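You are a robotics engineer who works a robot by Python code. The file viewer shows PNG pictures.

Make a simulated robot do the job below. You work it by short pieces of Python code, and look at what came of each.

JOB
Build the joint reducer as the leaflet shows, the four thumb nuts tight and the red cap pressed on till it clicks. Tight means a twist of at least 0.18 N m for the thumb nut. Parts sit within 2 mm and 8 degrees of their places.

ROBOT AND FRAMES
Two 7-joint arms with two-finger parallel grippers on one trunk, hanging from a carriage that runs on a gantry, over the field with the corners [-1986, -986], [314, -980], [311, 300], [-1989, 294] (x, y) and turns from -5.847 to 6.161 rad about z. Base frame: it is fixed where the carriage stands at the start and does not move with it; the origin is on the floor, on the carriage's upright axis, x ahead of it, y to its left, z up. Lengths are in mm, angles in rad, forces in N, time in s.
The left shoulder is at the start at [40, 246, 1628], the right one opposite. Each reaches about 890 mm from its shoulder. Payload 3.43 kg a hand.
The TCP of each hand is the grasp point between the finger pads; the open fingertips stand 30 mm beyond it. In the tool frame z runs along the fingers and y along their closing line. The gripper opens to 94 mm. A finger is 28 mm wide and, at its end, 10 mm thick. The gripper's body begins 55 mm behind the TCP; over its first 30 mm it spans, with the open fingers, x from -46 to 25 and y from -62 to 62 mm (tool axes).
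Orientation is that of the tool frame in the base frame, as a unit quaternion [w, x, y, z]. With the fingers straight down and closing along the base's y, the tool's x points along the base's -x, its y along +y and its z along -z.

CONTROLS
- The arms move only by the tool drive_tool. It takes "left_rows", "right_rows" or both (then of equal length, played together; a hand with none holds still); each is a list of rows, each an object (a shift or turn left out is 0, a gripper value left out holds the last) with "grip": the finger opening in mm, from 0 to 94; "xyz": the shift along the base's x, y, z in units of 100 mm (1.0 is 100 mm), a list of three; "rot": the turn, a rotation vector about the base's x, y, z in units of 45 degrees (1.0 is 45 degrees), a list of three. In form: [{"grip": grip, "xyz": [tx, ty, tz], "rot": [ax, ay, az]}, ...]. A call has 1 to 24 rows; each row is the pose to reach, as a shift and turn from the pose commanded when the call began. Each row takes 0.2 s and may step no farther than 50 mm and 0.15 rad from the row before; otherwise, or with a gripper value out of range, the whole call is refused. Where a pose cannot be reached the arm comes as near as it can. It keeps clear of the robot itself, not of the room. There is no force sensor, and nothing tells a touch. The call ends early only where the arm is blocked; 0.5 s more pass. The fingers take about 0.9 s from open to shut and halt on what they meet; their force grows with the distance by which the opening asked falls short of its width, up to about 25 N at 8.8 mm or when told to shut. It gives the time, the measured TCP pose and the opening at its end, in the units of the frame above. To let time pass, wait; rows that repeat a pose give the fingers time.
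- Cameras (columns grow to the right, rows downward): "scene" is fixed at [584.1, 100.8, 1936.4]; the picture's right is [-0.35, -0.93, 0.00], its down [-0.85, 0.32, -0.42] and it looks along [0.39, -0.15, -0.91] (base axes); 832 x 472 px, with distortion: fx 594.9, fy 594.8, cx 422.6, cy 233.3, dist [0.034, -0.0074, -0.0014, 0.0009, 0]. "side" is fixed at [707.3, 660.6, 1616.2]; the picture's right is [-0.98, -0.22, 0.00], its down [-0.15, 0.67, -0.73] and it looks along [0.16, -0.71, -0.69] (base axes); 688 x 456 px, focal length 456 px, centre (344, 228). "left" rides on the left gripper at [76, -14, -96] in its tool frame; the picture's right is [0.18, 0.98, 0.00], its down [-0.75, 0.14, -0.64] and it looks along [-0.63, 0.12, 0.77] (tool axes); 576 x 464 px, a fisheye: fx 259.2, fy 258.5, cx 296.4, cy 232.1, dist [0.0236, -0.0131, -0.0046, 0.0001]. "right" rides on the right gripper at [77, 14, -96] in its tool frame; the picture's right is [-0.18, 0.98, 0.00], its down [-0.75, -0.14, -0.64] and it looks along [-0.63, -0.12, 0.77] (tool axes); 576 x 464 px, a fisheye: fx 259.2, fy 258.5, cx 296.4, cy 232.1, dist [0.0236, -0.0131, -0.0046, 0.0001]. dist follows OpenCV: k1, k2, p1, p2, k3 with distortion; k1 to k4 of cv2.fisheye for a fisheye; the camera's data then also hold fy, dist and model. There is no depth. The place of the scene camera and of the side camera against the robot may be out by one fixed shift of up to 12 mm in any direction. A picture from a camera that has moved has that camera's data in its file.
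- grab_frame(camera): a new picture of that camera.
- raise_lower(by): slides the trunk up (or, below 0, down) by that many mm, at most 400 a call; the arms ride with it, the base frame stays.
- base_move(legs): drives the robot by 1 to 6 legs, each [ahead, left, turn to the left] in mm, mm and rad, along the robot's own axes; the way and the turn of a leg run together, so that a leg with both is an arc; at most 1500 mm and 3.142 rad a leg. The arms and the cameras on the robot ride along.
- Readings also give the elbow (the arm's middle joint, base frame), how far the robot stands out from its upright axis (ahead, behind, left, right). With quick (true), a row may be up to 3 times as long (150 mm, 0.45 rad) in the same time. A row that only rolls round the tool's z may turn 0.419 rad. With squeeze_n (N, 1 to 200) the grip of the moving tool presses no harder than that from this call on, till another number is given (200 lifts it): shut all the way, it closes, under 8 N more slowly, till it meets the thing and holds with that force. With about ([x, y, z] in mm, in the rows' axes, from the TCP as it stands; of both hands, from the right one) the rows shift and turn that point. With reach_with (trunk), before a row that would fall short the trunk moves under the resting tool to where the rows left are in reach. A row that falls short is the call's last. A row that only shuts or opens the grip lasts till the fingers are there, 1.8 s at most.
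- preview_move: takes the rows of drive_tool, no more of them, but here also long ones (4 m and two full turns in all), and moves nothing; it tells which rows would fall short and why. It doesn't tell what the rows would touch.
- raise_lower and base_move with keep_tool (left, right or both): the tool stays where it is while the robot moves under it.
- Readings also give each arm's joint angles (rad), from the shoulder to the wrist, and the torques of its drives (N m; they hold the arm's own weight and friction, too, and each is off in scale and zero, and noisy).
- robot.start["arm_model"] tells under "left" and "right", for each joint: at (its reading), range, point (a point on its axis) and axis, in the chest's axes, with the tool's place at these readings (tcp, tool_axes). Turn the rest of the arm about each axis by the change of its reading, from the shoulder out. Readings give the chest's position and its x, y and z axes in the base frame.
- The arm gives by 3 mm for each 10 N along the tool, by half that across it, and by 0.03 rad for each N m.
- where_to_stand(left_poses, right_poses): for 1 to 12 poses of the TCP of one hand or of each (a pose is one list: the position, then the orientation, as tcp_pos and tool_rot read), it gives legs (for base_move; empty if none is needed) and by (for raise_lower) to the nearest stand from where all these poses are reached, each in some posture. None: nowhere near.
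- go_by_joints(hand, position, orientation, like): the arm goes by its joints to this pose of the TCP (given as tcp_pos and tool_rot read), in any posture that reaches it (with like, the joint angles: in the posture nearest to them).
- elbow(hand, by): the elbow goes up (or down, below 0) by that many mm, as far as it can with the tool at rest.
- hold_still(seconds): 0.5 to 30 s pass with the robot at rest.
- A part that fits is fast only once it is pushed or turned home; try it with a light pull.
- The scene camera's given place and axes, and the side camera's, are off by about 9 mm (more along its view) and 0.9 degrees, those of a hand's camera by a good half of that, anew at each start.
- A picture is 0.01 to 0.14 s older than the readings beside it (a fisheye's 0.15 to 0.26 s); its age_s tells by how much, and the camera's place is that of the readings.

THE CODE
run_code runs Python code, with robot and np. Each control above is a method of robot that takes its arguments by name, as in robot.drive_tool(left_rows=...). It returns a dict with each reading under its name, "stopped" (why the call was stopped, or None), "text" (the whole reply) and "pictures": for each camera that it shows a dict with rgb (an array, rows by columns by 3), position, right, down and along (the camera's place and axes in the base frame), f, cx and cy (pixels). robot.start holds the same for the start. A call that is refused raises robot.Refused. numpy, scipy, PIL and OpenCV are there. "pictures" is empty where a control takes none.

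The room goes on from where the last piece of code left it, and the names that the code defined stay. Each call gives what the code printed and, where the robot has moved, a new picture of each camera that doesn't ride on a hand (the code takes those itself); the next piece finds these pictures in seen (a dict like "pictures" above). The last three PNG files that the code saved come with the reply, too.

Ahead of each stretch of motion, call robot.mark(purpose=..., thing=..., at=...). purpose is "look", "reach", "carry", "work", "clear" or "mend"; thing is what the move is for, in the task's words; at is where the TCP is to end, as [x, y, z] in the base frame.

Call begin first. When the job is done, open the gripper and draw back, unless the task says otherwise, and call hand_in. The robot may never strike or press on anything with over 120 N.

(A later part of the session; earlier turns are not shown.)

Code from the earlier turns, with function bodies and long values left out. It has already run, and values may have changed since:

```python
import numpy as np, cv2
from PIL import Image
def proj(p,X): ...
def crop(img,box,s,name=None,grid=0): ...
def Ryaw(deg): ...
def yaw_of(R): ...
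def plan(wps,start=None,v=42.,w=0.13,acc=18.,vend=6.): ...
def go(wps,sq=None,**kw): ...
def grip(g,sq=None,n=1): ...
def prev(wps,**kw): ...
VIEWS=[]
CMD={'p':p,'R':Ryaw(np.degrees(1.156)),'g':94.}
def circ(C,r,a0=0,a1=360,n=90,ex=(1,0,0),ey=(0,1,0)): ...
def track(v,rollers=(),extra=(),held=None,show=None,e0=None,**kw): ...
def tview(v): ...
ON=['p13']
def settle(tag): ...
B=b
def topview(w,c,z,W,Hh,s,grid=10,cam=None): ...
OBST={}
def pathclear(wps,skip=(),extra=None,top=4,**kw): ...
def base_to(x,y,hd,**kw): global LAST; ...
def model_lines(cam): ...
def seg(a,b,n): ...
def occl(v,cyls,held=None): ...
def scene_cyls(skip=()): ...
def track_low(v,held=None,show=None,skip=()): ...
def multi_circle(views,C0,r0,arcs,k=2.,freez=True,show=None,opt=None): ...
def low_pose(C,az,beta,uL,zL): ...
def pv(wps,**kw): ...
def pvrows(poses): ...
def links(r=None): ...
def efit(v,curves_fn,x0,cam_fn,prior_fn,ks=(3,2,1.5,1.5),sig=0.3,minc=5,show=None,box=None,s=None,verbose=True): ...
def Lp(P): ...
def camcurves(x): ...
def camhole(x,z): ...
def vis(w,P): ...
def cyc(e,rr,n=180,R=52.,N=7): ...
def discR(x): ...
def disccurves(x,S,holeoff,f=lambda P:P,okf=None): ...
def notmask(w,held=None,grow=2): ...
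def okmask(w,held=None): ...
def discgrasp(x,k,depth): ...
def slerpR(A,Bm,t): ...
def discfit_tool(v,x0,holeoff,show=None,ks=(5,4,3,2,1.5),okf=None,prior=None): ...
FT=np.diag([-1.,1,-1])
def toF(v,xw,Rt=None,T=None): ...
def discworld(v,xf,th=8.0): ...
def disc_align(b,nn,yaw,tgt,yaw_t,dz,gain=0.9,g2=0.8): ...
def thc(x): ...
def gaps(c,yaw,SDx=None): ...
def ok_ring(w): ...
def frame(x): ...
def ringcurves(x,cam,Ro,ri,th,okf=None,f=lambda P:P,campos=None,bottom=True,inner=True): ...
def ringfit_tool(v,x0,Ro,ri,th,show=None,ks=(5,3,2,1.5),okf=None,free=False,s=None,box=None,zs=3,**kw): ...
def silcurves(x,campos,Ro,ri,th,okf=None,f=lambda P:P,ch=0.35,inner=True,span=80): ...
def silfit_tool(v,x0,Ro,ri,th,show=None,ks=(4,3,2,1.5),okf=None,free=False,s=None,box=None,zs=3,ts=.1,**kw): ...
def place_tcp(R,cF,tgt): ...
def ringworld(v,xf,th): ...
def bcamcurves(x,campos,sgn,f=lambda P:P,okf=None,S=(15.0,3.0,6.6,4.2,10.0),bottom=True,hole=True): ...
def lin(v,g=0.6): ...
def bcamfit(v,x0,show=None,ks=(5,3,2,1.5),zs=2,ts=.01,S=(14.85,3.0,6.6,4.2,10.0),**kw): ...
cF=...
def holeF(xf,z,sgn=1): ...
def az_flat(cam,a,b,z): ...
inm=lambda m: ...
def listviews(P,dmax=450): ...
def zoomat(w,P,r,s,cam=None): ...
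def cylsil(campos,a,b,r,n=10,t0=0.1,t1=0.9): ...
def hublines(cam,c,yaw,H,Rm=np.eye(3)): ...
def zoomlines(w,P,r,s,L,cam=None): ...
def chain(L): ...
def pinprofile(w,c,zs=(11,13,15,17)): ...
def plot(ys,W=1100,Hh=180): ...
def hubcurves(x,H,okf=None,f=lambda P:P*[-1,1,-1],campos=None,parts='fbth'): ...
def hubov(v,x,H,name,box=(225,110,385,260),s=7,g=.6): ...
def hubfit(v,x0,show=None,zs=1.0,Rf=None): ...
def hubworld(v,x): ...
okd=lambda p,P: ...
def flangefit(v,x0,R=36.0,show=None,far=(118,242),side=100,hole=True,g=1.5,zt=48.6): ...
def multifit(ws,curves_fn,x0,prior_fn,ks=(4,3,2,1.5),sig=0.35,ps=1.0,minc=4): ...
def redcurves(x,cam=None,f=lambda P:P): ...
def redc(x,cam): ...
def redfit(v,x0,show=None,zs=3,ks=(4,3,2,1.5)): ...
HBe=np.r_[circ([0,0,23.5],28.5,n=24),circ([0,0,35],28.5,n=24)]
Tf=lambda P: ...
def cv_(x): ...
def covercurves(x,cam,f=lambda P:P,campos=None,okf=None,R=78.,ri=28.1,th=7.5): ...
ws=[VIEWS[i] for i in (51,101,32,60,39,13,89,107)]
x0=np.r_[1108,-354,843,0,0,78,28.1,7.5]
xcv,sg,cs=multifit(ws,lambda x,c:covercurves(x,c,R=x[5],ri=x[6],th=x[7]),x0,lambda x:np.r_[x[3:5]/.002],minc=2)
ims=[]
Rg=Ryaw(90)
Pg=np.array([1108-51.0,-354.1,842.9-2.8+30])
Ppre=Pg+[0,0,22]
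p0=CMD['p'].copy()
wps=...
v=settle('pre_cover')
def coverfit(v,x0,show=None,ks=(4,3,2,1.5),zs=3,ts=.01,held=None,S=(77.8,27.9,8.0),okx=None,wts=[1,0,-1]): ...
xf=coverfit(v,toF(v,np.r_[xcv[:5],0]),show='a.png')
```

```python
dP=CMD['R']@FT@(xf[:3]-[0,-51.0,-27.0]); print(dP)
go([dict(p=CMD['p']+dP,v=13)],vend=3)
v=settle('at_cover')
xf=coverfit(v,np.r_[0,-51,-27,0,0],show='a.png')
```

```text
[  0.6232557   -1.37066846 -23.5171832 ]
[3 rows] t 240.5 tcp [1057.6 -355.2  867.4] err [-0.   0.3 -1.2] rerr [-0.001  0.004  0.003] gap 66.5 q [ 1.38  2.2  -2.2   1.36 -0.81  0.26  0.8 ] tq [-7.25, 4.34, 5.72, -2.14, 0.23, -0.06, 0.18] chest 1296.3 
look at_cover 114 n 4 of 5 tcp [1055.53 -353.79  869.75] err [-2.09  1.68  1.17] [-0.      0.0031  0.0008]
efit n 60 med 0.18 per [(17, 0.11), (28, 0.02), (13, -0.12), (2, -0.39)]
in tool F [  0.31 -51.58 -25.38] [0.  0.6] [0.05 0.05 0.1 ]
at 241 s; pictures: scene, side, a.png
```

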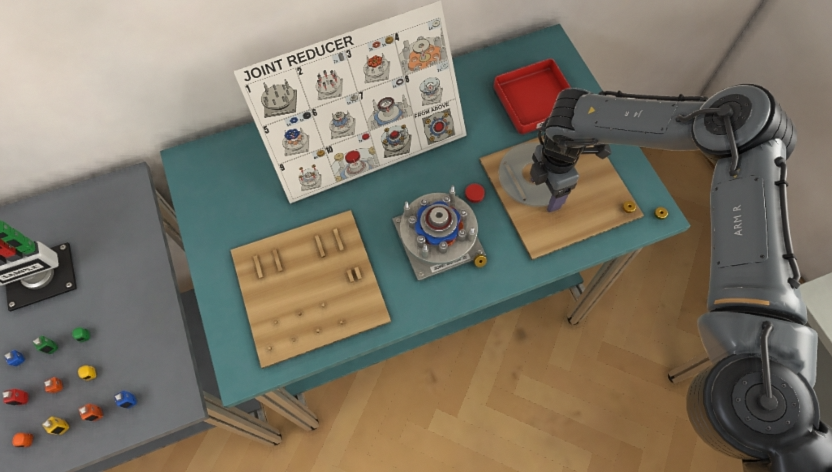

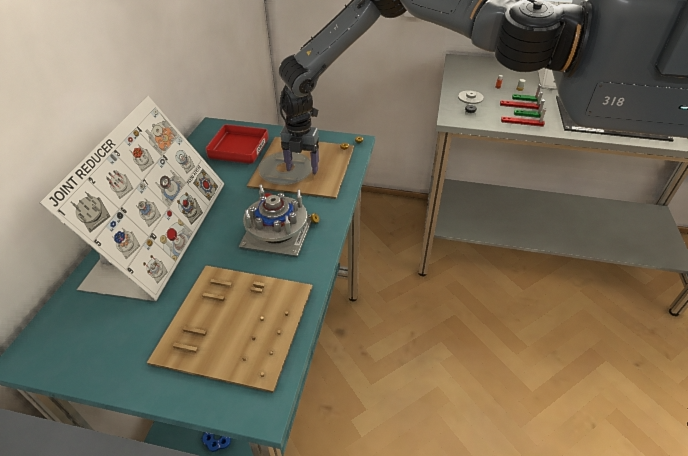

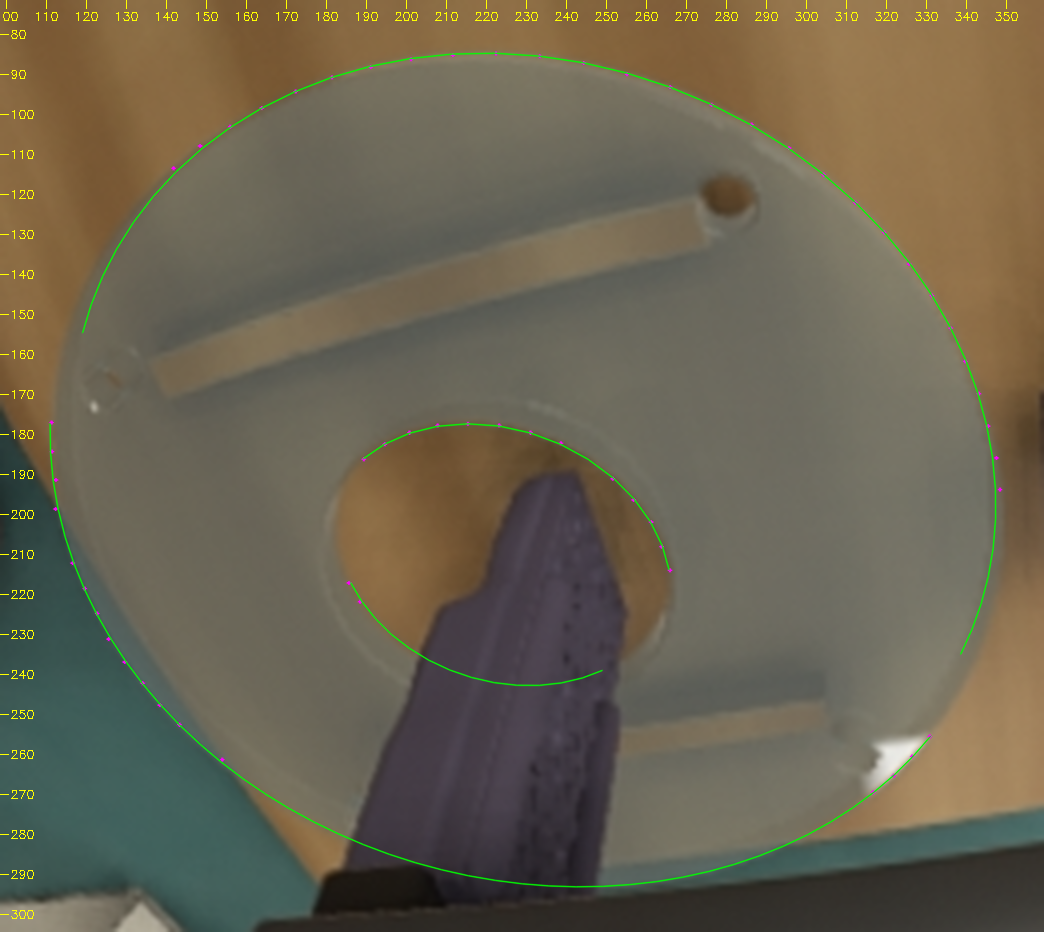

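```python
import inspect
names=[n for n,o in globals().items() if callable(o) and hasattr(o,'__code__')]
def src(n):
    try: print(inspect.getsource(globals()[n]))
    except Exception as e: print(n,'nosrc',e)
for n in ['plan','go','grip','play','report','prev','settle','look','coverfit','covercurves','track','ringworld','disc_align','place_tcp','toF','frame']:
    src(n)
print(CMD)
```

```text
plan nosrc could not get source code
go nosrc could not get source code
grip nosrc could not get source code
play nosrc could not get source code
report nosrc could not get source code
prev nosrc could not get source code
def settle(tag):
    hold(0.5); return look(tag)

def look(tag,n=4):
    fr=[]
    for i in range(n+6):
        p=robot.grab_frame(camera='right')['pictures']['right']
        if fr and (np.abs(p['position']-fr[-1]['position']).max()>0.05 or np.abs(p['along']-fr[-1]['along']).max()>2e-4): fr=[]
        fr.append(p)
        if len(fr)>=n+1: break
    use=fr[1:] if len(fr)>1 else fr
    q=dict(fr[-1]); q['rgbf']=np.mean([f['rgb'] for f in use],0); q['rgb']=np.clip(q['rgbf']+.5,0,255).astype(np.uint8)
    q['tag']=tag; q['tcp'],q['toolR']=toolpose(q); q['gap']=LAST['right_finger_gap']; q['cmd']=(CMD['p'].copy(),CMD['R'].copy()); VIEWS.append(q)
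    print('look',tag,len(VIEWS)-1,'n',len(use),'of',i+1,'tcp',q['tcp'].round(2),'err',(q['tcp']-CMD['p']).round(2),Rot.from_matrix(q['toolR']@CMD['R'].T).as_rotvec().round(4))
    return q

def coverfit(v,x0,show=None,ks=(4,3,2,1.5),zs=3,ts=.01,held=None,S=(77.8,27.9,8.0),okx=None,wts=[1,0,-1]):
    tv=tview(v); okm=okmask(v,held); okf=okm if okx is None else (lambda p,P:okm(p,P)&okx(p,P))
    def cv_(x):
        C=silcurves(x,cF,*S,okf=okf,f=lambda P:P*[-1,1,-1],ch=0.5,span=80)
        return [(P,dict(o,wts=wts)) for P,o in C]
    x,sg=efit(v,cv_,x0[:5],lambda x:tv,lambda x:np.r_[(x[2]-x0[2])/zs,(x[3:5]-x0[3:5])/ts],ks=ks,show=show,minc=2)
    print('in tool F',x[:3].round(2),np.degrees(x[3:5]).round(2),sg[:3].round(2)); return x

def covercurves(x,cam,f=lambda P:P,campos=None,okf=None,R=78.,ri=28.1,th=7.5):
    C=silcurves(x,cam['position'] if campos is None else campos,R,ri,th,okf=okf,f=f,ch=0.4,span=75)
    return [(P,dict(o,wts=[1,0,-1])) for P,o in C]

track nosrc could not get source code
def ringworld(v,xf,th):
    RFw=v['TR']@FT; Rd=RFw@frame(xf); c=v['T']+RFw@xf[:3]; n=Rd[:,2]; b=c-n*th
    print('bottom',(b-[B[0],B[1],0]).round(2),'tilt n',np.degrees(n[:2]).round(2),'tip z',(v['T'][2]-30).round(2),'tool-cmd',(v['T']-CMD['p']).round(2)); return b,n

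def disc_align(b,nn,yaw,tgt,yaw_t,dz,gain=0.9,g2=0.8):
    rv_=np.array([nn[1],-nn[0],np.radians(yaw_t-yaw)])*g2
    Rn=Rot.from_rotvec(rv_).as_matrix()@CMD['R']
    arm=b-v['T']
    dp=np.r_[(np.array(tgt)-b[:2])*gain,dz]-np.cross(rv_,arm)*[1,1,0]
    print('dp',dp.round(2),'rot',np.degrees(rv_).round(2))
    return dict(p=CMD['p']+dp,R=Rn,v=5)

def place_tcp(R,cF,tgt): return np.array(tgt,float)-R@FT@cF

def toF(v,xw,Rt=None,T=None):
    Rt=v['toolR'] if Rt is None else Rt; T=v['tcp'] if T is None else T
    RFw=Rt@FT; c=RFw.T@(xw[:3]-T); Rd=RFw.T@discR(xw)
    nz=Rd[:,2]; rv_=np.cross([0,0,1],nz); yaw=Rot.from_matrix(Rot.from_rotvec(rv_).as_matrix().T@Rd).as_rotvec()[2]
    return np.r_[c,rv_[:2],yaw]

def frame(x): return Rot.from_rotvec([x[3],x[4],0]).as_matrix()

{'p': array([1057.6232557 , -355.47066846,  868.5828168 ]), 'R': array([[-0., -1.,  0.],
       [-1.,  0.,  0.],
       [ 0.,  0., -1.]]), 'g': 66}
at 241 s; pictures: none, as the robot has not moved
```

```python
print(v['tag'], xf)
from PIL import Image
Image.fromarray(v['rgb']).resize((1152,928),Image.LANCZOS).save('cur.png')
p=robot.grab_frame(camera='scene')['pictures']['scene']; Image.fromarray(p['rgb']).resize((1664,944),Image.LANCZOS).save('sc.png')
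print(go.__doc__, plan.__doc__)
print(B)
```

```text
at_cover [  0.3118426  -51.5756524  -25.37716821   0.00006578   0.01038808]
None wps: dicts p,R,grip,r(corner radius),v(speed on the way to it, mm/row), yaw (long way turn about z, deg)
[1052.72184326 -107.85681493    0.001       873.09214582   78.           52.           28.           69.           33.           52.            3.95          6.            3.        ]
at 241 s; pictures: cur.png, sc.png
```

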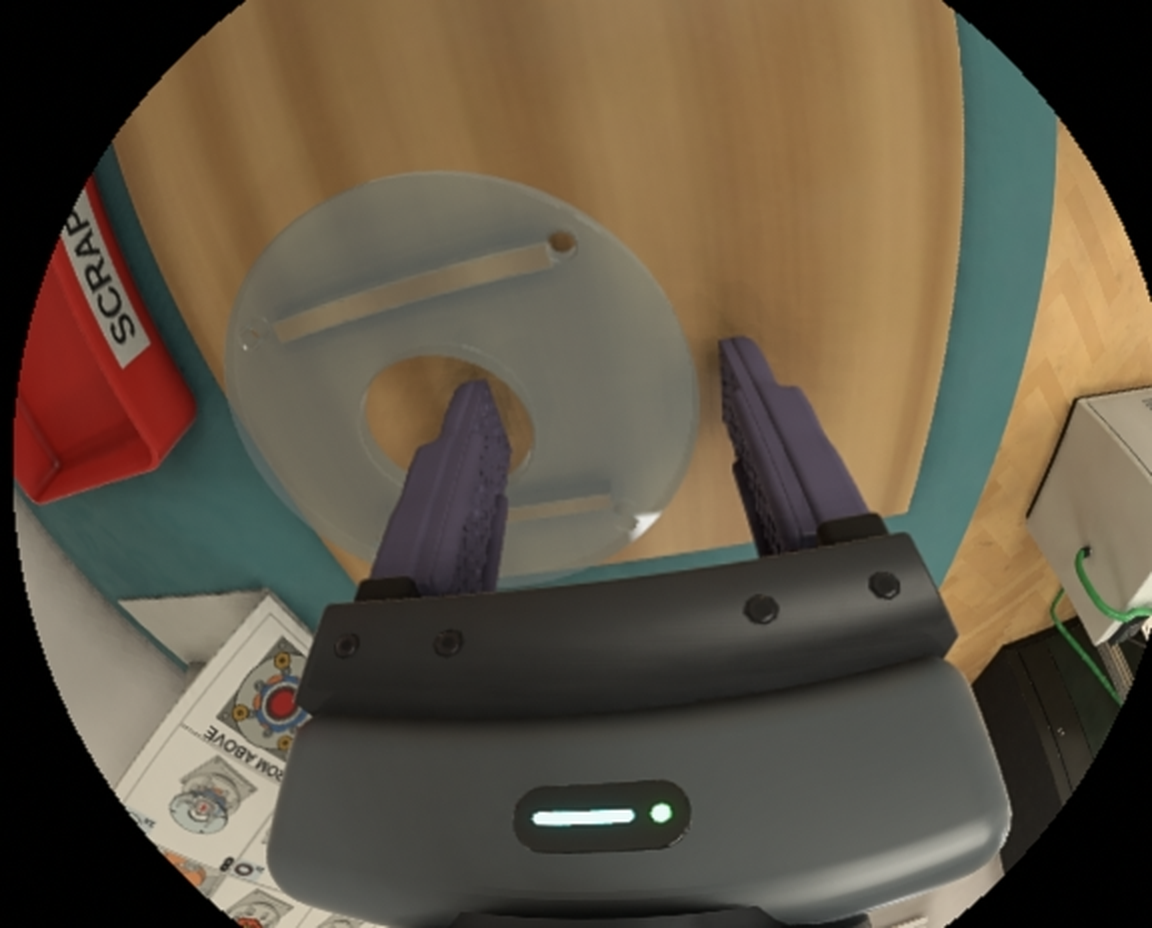

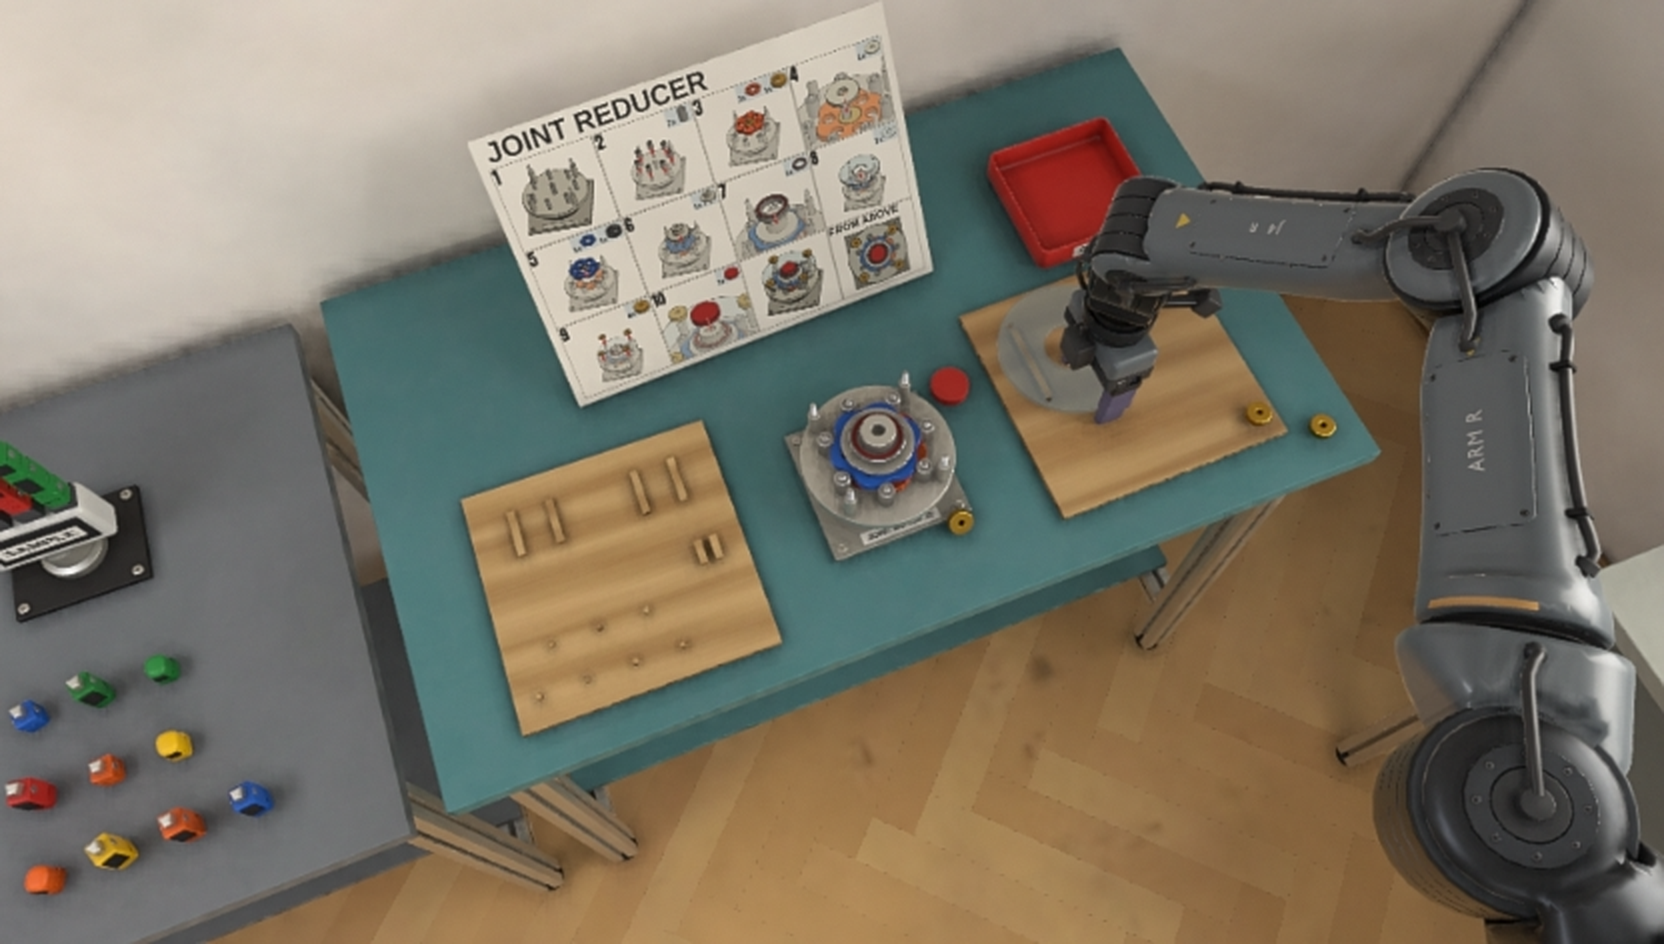

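```python
robot.mark(purpose='reach',thing='clear cover',at=[1057.6,-355.5,870.2])
r=go([dict(p=CMD['p']+[0,0,1.6],R=CMD['R'],v=5)])
v=settle('at_cover2')
xf=coverfit(v,xf+[0,0,-1.6,0,0],show='fit.png')
```

```text
[1 rows] t 241.5 tcp [1055.8 -355.5  869. ] err [-1.8 -0.  -1.2] rerr [-0.003  0.003  0.003] gap 66.5 q [ 1.37  2.21 -2.2   1.37 -0.81  0.26  0.8 ] tq [-7.27, 4.48, 5.61, -2.29, 0.18, 0.06, 0.1] chest 1296.3 
look at_cover2 115 n 4 of 5 tcp [1055.77 -354.31  869.44] err [-1.85  1.16 -0.74] [-0.0004  0.0018  0.0021]
efit n 61 med 0.18 per [(17, 0.14), (29, 0.0), (13, -0.03), (2, -0.22)]
in tool F [  0.45 -51.75 -27.31] [0.01 0.61] [0.05 0.05 0.1 ]
at 242 s; pictures: scene, side, fit.png
```

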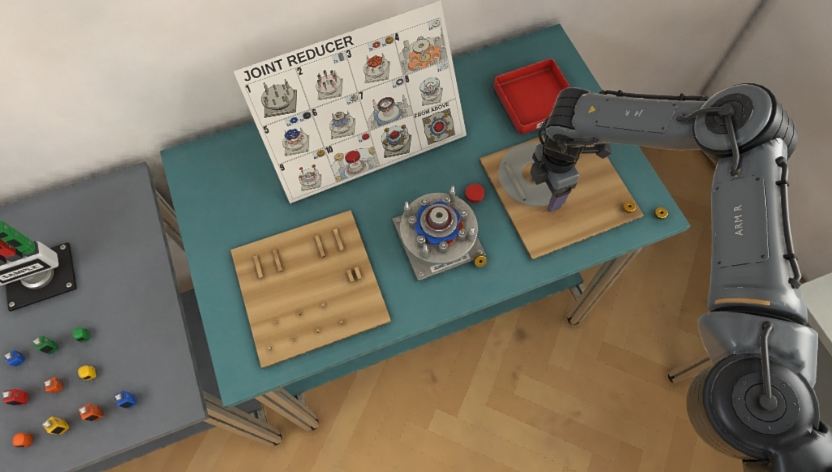

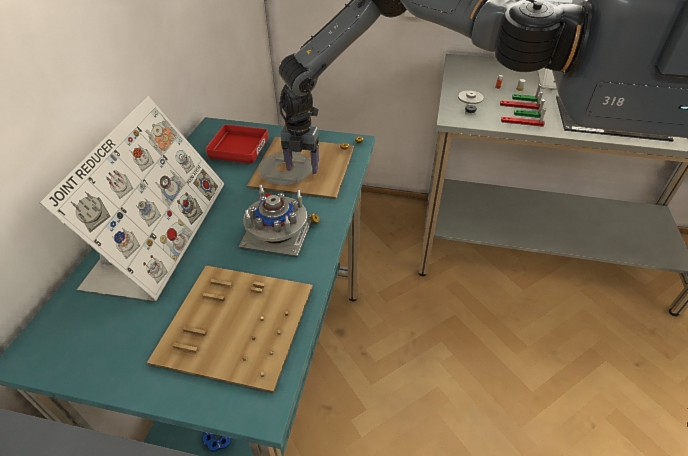

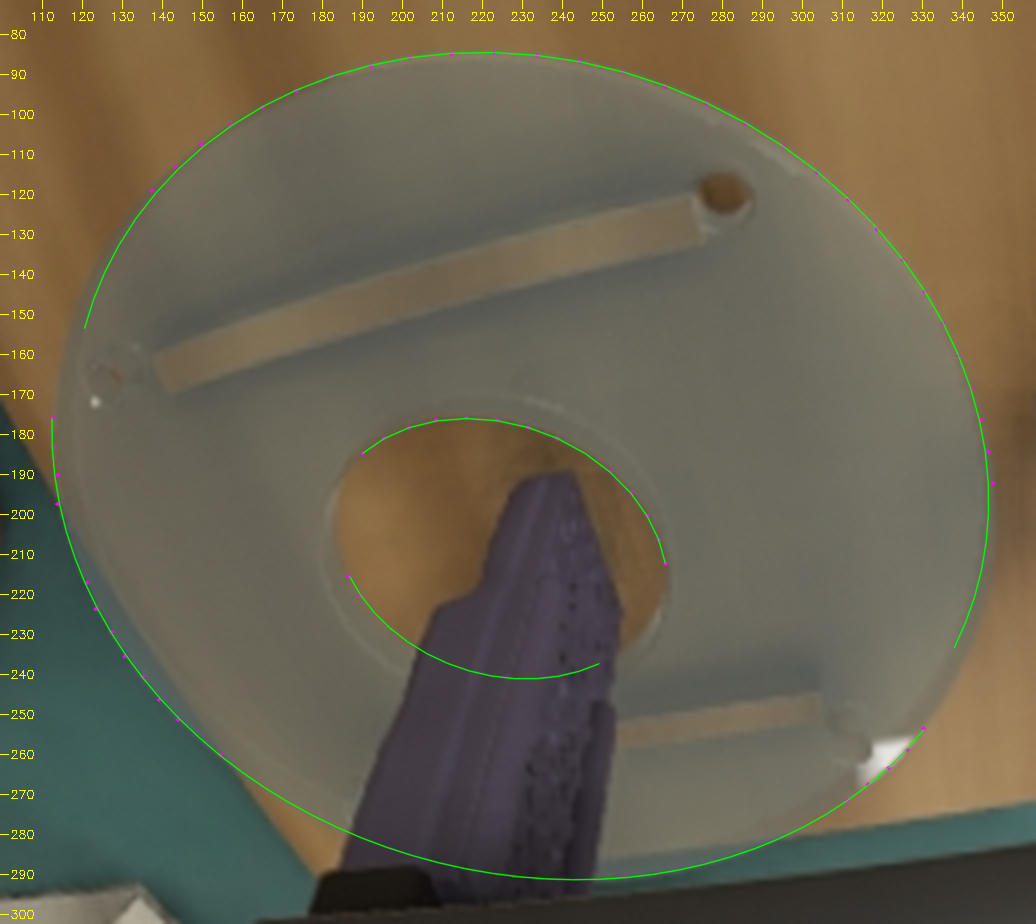

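```python
r=grip(0,200)
v=settle('cover_grip')
xf=coverfit(v,xf,show='fit.png')
Image.fromarray(v['rgb']).resize((1152,928),Image.LANCZOS).save('cur.png')
```

```text
[1 rows] t 243.3 tcp [1055.8 -355.4  869. ] err [-1.8  0.1 -1.2] rerr [0.    0.006 0.003] gap 52.5 q [ 1.37  2.21 -2.2   1.36 -0.81  0.26  0.8 ] tq [-6.85, 4.77, 5.36, -3.12, 0.23, 0.18, 0.09] chest 1296.3 
look cover_grip 116 n 4 of 5 tcp [1055.78 -354.2   869.54] err [-1.84  1.27 -0.64] [-0.0004  0.0024  0.0024]
efit n 57 med 0.14 per [(20, 0.11), (25, -0.04), (8, -0.01), (4, -0.3)]
in tool F [  0.32 -50.94 -27.55] [-0.14  0.35] [0.05 0.06 0.11]
at 244 s; pictures: scene, side, fit.png, cur.png
```

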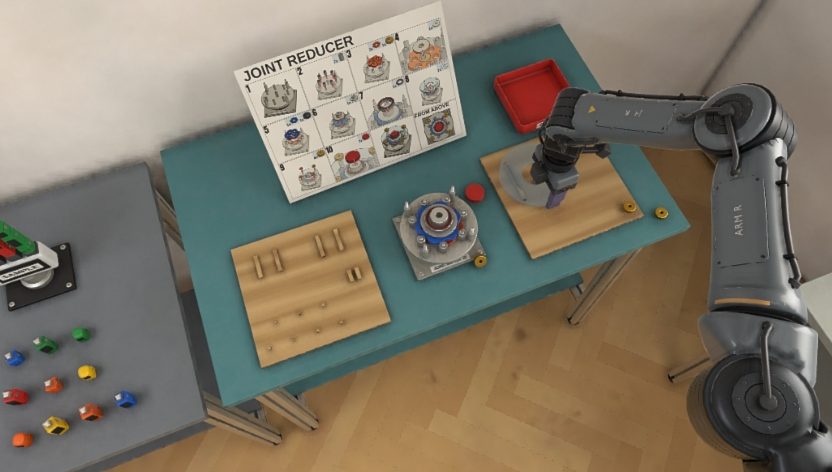

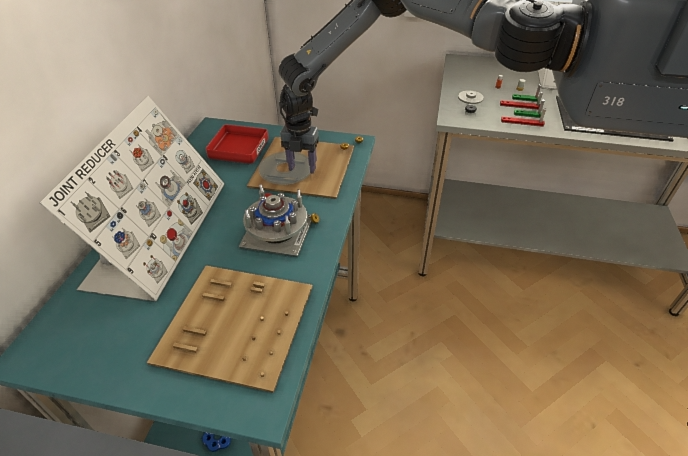

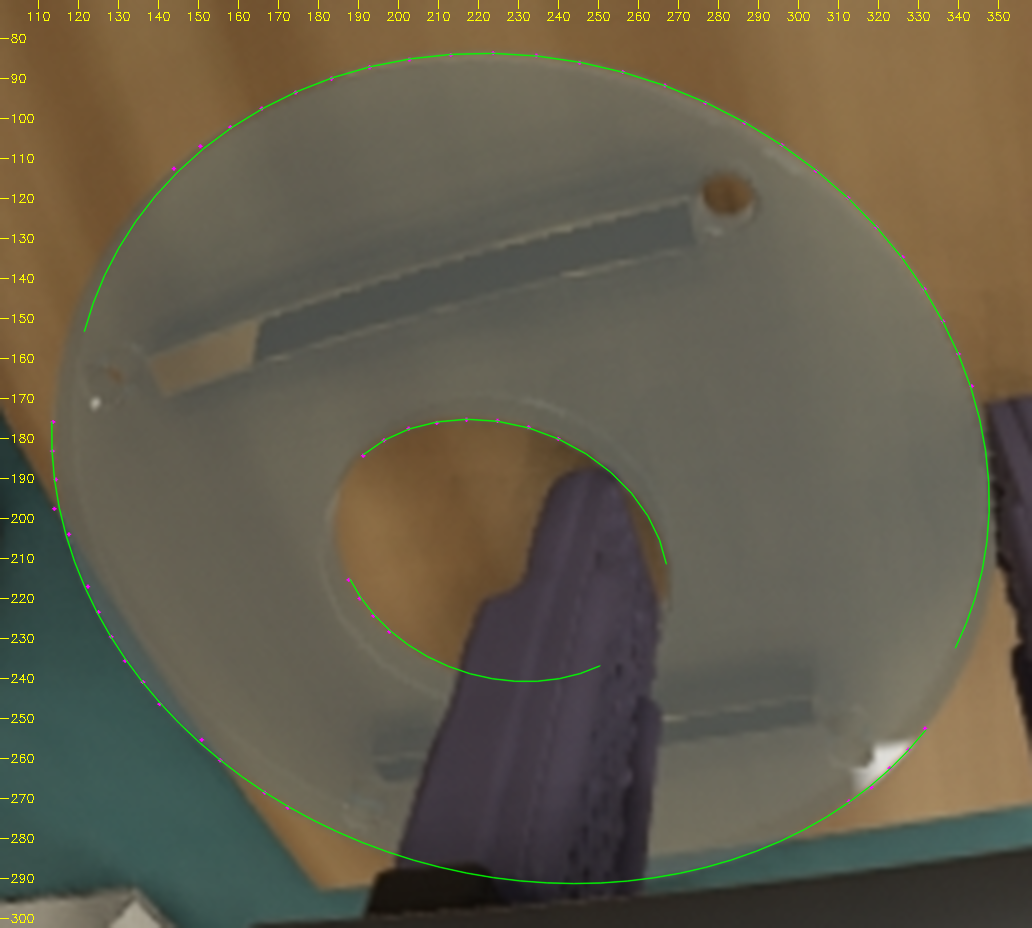

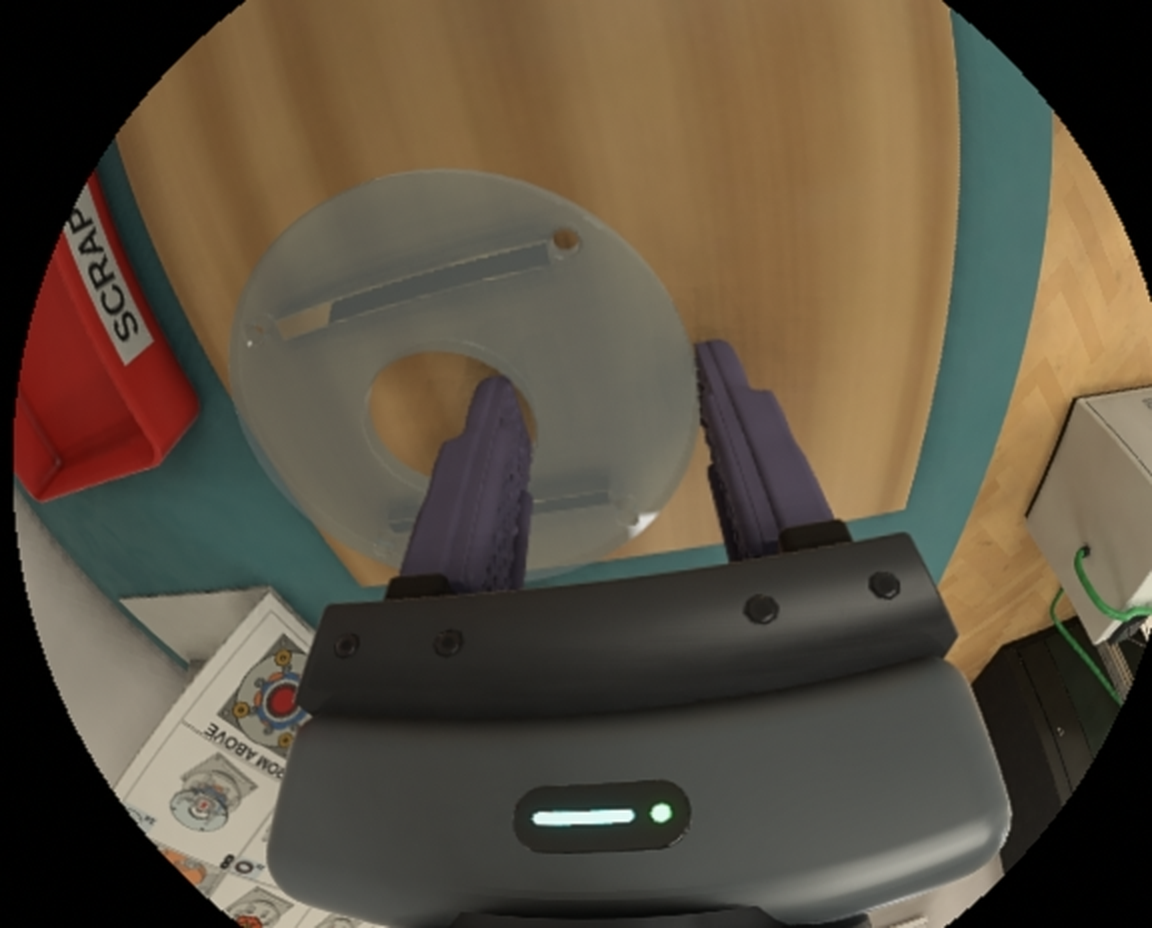

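```python
def coverview(v,xf,cen,W=24,s=25,dz=0,g=1.0,cont=True):
    # rectified view on the cover's plane (F frame), centred at cen (cover coords)
    tv=tview(v); Rm=frame(xf)
    xs=np.arange(-W/2,W/2,1/s); X,Y=np.meshgrid(xs,xs)
    # image: up = -x_F (camera side), right = +y_F
    P=np.stack([cen[0]+Y,cen[1]+X,np.full_like(X,dz)],-1).reshape(-1,3)@Rm.T+xf[:3]
    uv=proj(tv,P*[-1,1,-1]).reshape(X.shape+(2,)).astype(np.float32)
    im=cv2.remap(v['rgbf'].astype(np.float32),uv[...,0],uv[...,1],cv2.INTER_CUBIC)
    if cont:
        lo,hi=np.percentile(im,0.5),np.percentile(im,99.5); im=(im-lo)/(hi-lo)*255
    return np.clip(im,0,255).astype(np.uint8)
import cv2
def holeviews(v,xf,yaw=0,name='holes.png',r=4.4,W=24,s=22):
    ims=[]
    for a in (135,-135,45):
        c=69*np.array([np.cos(np.radians(a+yaw)),np.sin(np.radians(a+yaw))])
        im=coverview(v,xf,c,W,s).copy()
        cv2.circle(im,(W*s//2,W*s//2),int(r*s),(0,255,0),1); cv2.drawMarker(im,(W*s//2,W*s//2),(0,255,0),cv2.MARKER_CROSS,10,1)
        ims.append(im)
    Image.fromarray(np.hstack(ims)).save(name)
holeviews(v,xf)
```

```text
at 244 s; pictures: holes.png
```

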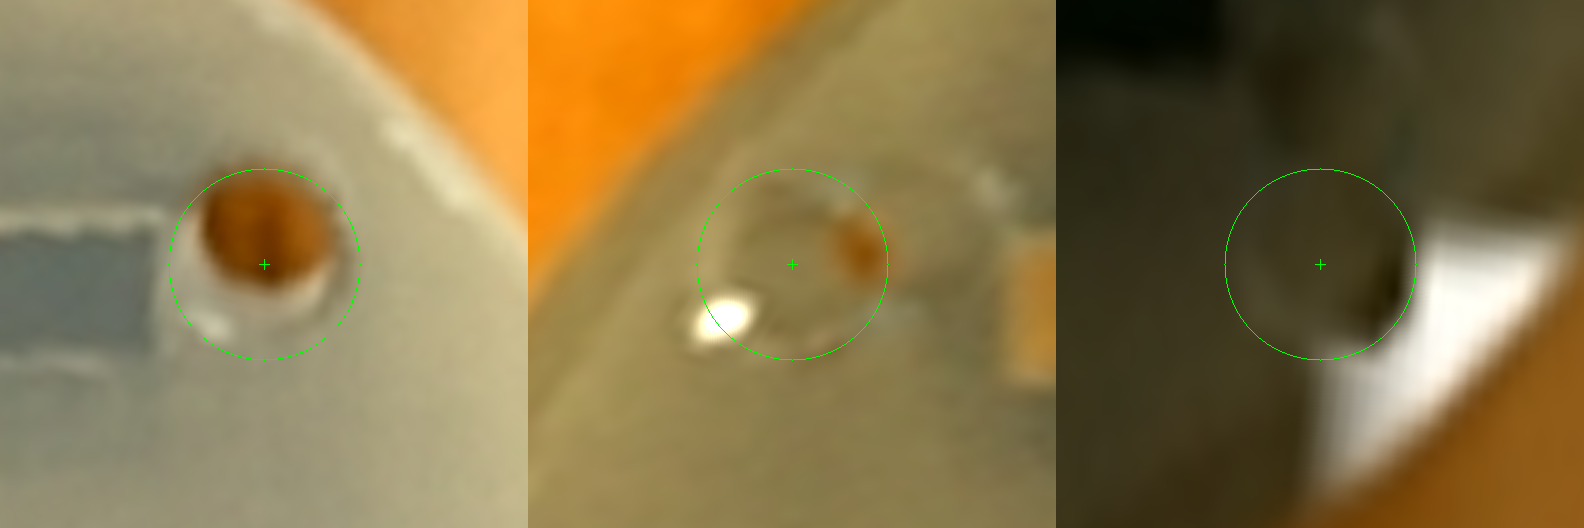

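```python
cyaw=0.4
Rc=Ryaw(90-cyaw)
tgt=place_tcp(Rc,xf[:3],[B[0],B[1],940.5]); print(tgt)
p0=CMD['p'].copy()
wps=[dict(p=p0+[0,0,30],R=CMD['R'],v=14,r=15),dict(p=[1040,-290,980],R=Rc,v=30,r=35),dict(p=[tgt[0]+3,tgt[1]-25,980],R=Rc,v=30,r=18),dict(p=tgt,R=Rc,v=12)]
print(prev(wps))
```

```text
[1001.78453579 -107.81866354  968.05264954]
14 rows: every row is in reach
None
at 244 s; pictures: scene, side
```

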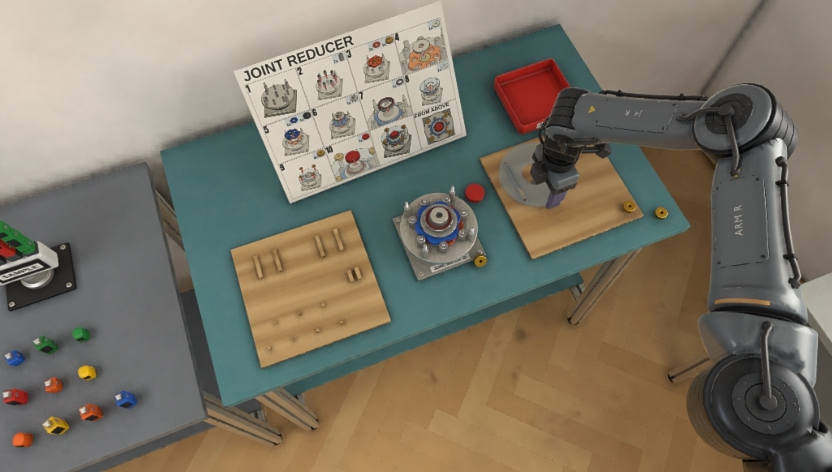

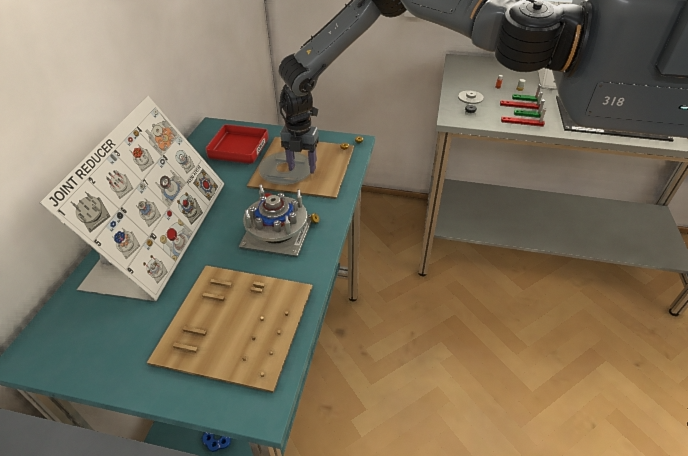

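```python
robot.mark(purpose='carry',thing='clear cover',at=[float(a) for a in tgt])
r=go([dict(p=p0+[0,0,12],R=CMD['R'],v=8)])
v=settle('cover_lift')
xf1=coverfit(v,xf,show='fit.png',ts=0.05)
```

```text
[2 rows] t 244.6 tcp [1055.8 -355.7  881.9] err [-1.8 -0.2 -0.3] rerr [-0.001  0.004  0.001] gap 52.5 q [ 1.34  2.22 -2.15  1.38 -0.83  0.27  0.79] tq [-7.32, 4.8, 5.89, -3.22, 0.19, 0.08, 0.08] chest 1296.3 
look cover_lift 117 n 4 of 5 tcp [1057.74 -356.15  882.14] err [ 0.12 -0.68 -0.05] [ 0.0016  0.006  -0.0003]
efit n 59 med 0.12 per [(22, 0.03), (25, 0.02), (8, -0.0), (4, -0.17)]
in tool F [  0.26 -50.9  -27.39] [-0.16  0.44] [0.05 0.06 0.11]
at 245 s; pictures: scene, side, fit.png
```

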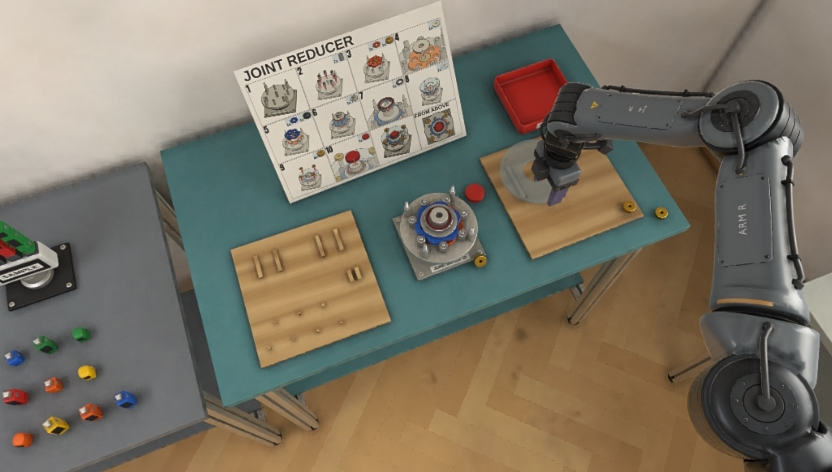

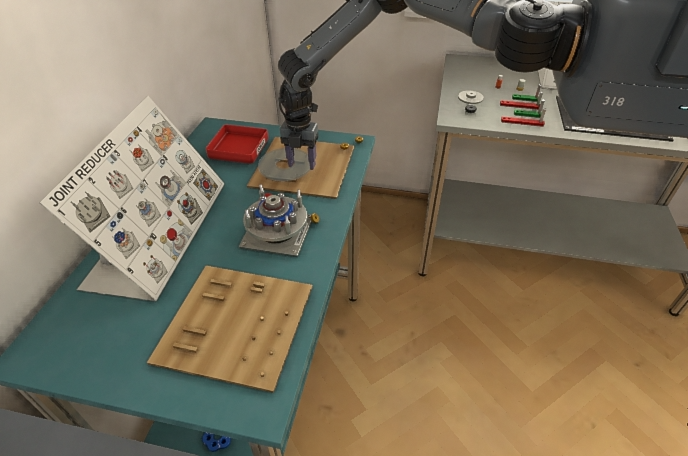

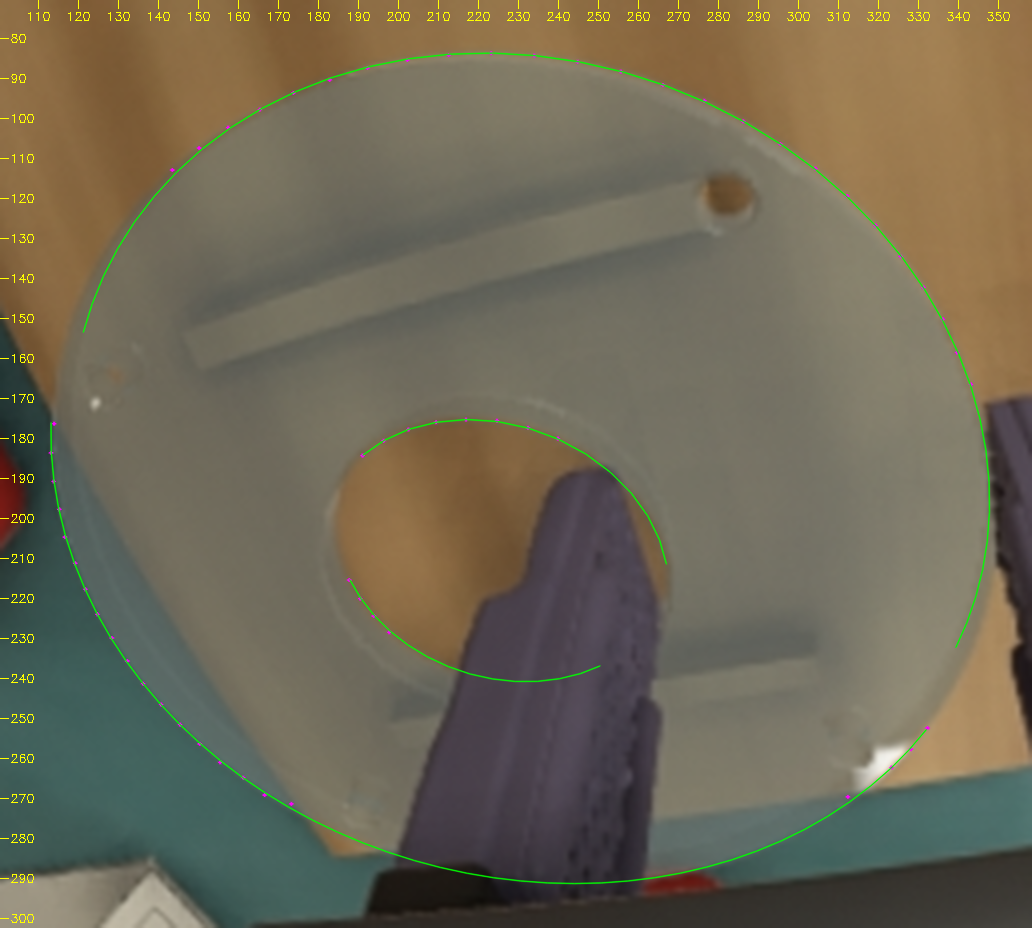

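```python
xf=xf1
wps=[dict(p=p0+[0,0,35],R=CMD['R'],v=14,r=12),dict(p=[1040,-290,980],R=Rc,v=30,r=35),dict(p=[tgt[0]+3,tgt[1]-25,980],R=Rc,v=30,r=18),dict(p=tgt,R=Rc,v=12)]
r=go(wps)
v=settle('cover_hover')
xf1=coverfit(v,xf,show='fit.png',ts=0.05)
Image.fromarray(v['rgb']).resize((1152,928),Image.LANCZOS).save('cur.png')
```

```text
[14 rows] t 248.4 tcp [ 999.9 -107.2  967.1] err [-1.9  0.6 -1. ] rerr [-0.004  0.004  0.001] gap 52.5 q [ 1.18  1.97 -1.57  1.66 -1.19  0.12  1.3 ] tq [1.71, 8.92, 8.49, -0.46, 0.32, -0.02, 0.0] chest 1296.2 
look cover_hover 118 n 4 of 5 tcp [ 999.43 -106.84  967.81] err [-2.35  0.98 -0.24] [-0.0005  0.0039  0.0003]
efit n 54 med 0.41 per [(21, 0.03), (27, -0.02), (4, 0.03), (2, 0.04)]
in tool F [ -0.17 -51.78 -26.85] [1.05 0.79] [0.08 0.11 0.13]
at 249 s; pictures: scene, side, fit.png, cur.png
```

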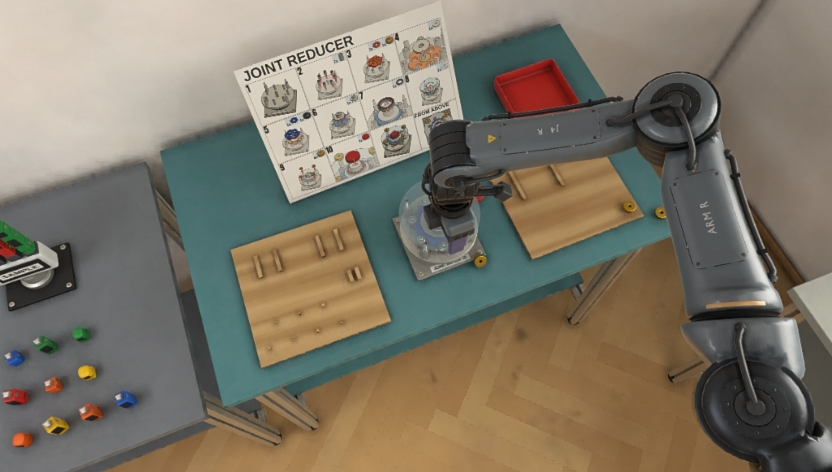

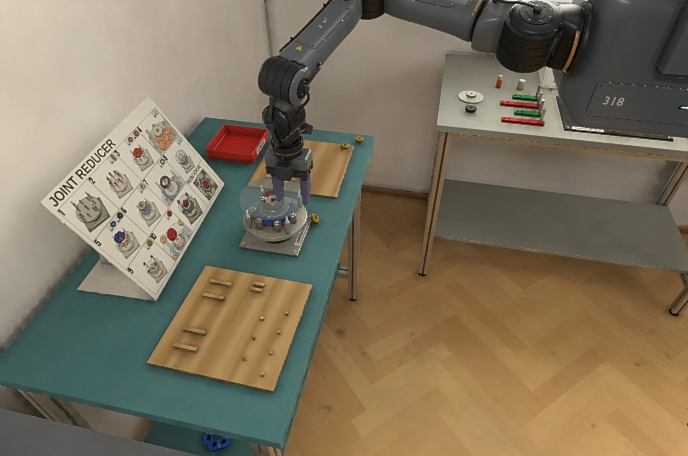

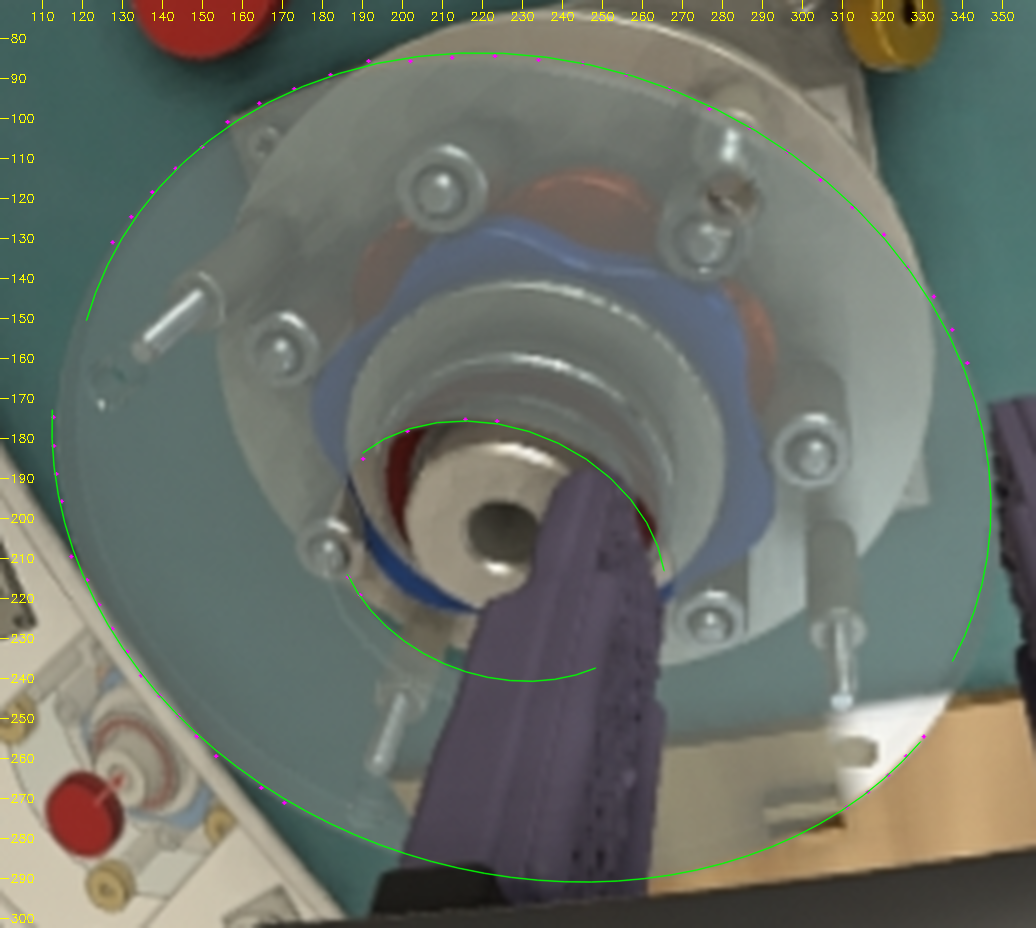

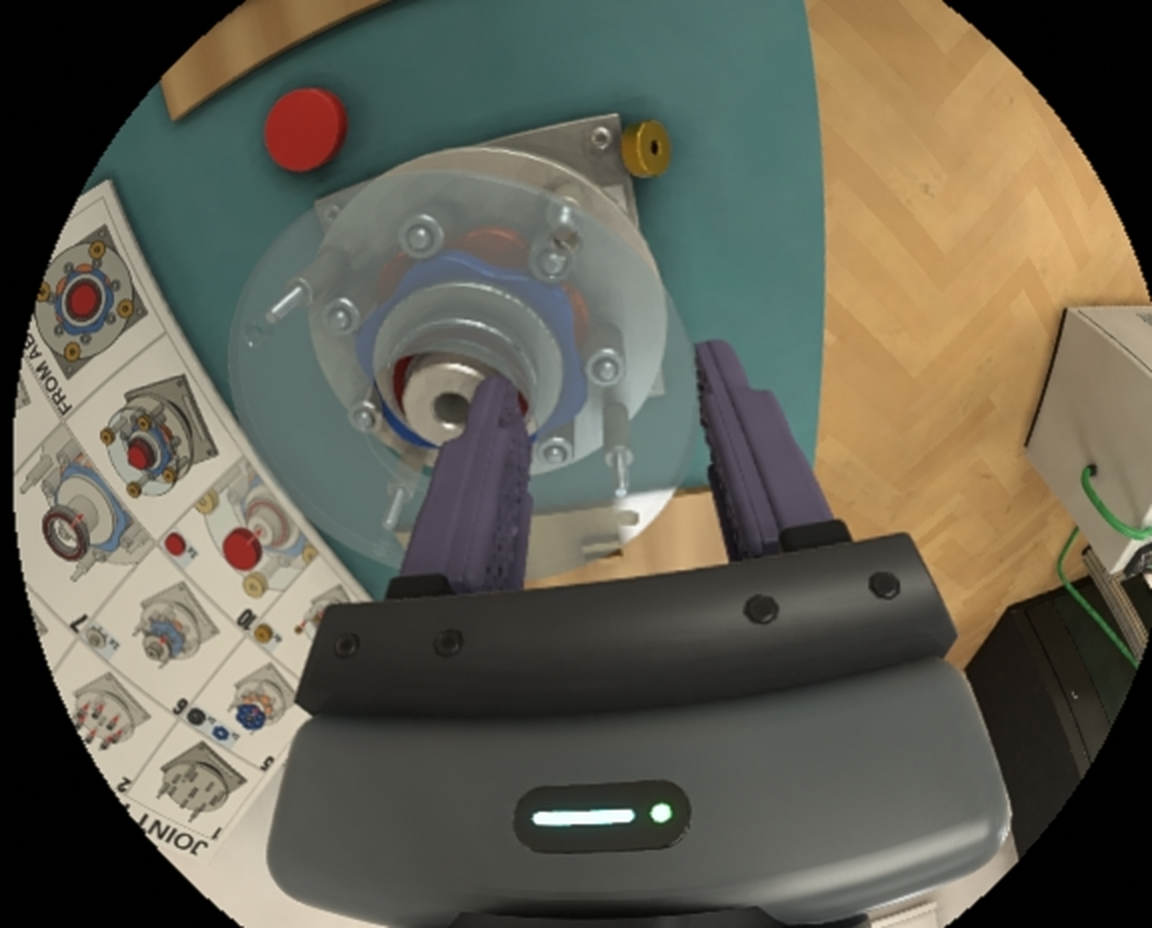

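```python
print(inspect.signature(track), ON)
cam=track(v,rollers=ON,show='trk.png')
b,nn=ringworld(v,xf,8.0)
print('yaw tool',yaw_of(v['TR']))
holeviews(v,xf,cyaw)
```

```text
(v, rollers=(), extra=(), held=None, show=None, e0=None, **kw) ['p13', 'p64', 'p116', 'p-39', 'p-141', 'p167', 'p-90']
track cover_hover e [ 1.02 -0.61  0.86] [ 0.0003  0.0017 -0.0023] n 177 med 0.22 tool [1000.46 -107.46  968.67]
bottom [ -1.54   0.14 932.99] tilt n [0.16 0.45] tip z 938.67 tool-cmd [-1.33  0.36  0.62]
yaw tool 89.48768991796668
at 249 s; pictures: trk.png, holes.png
```

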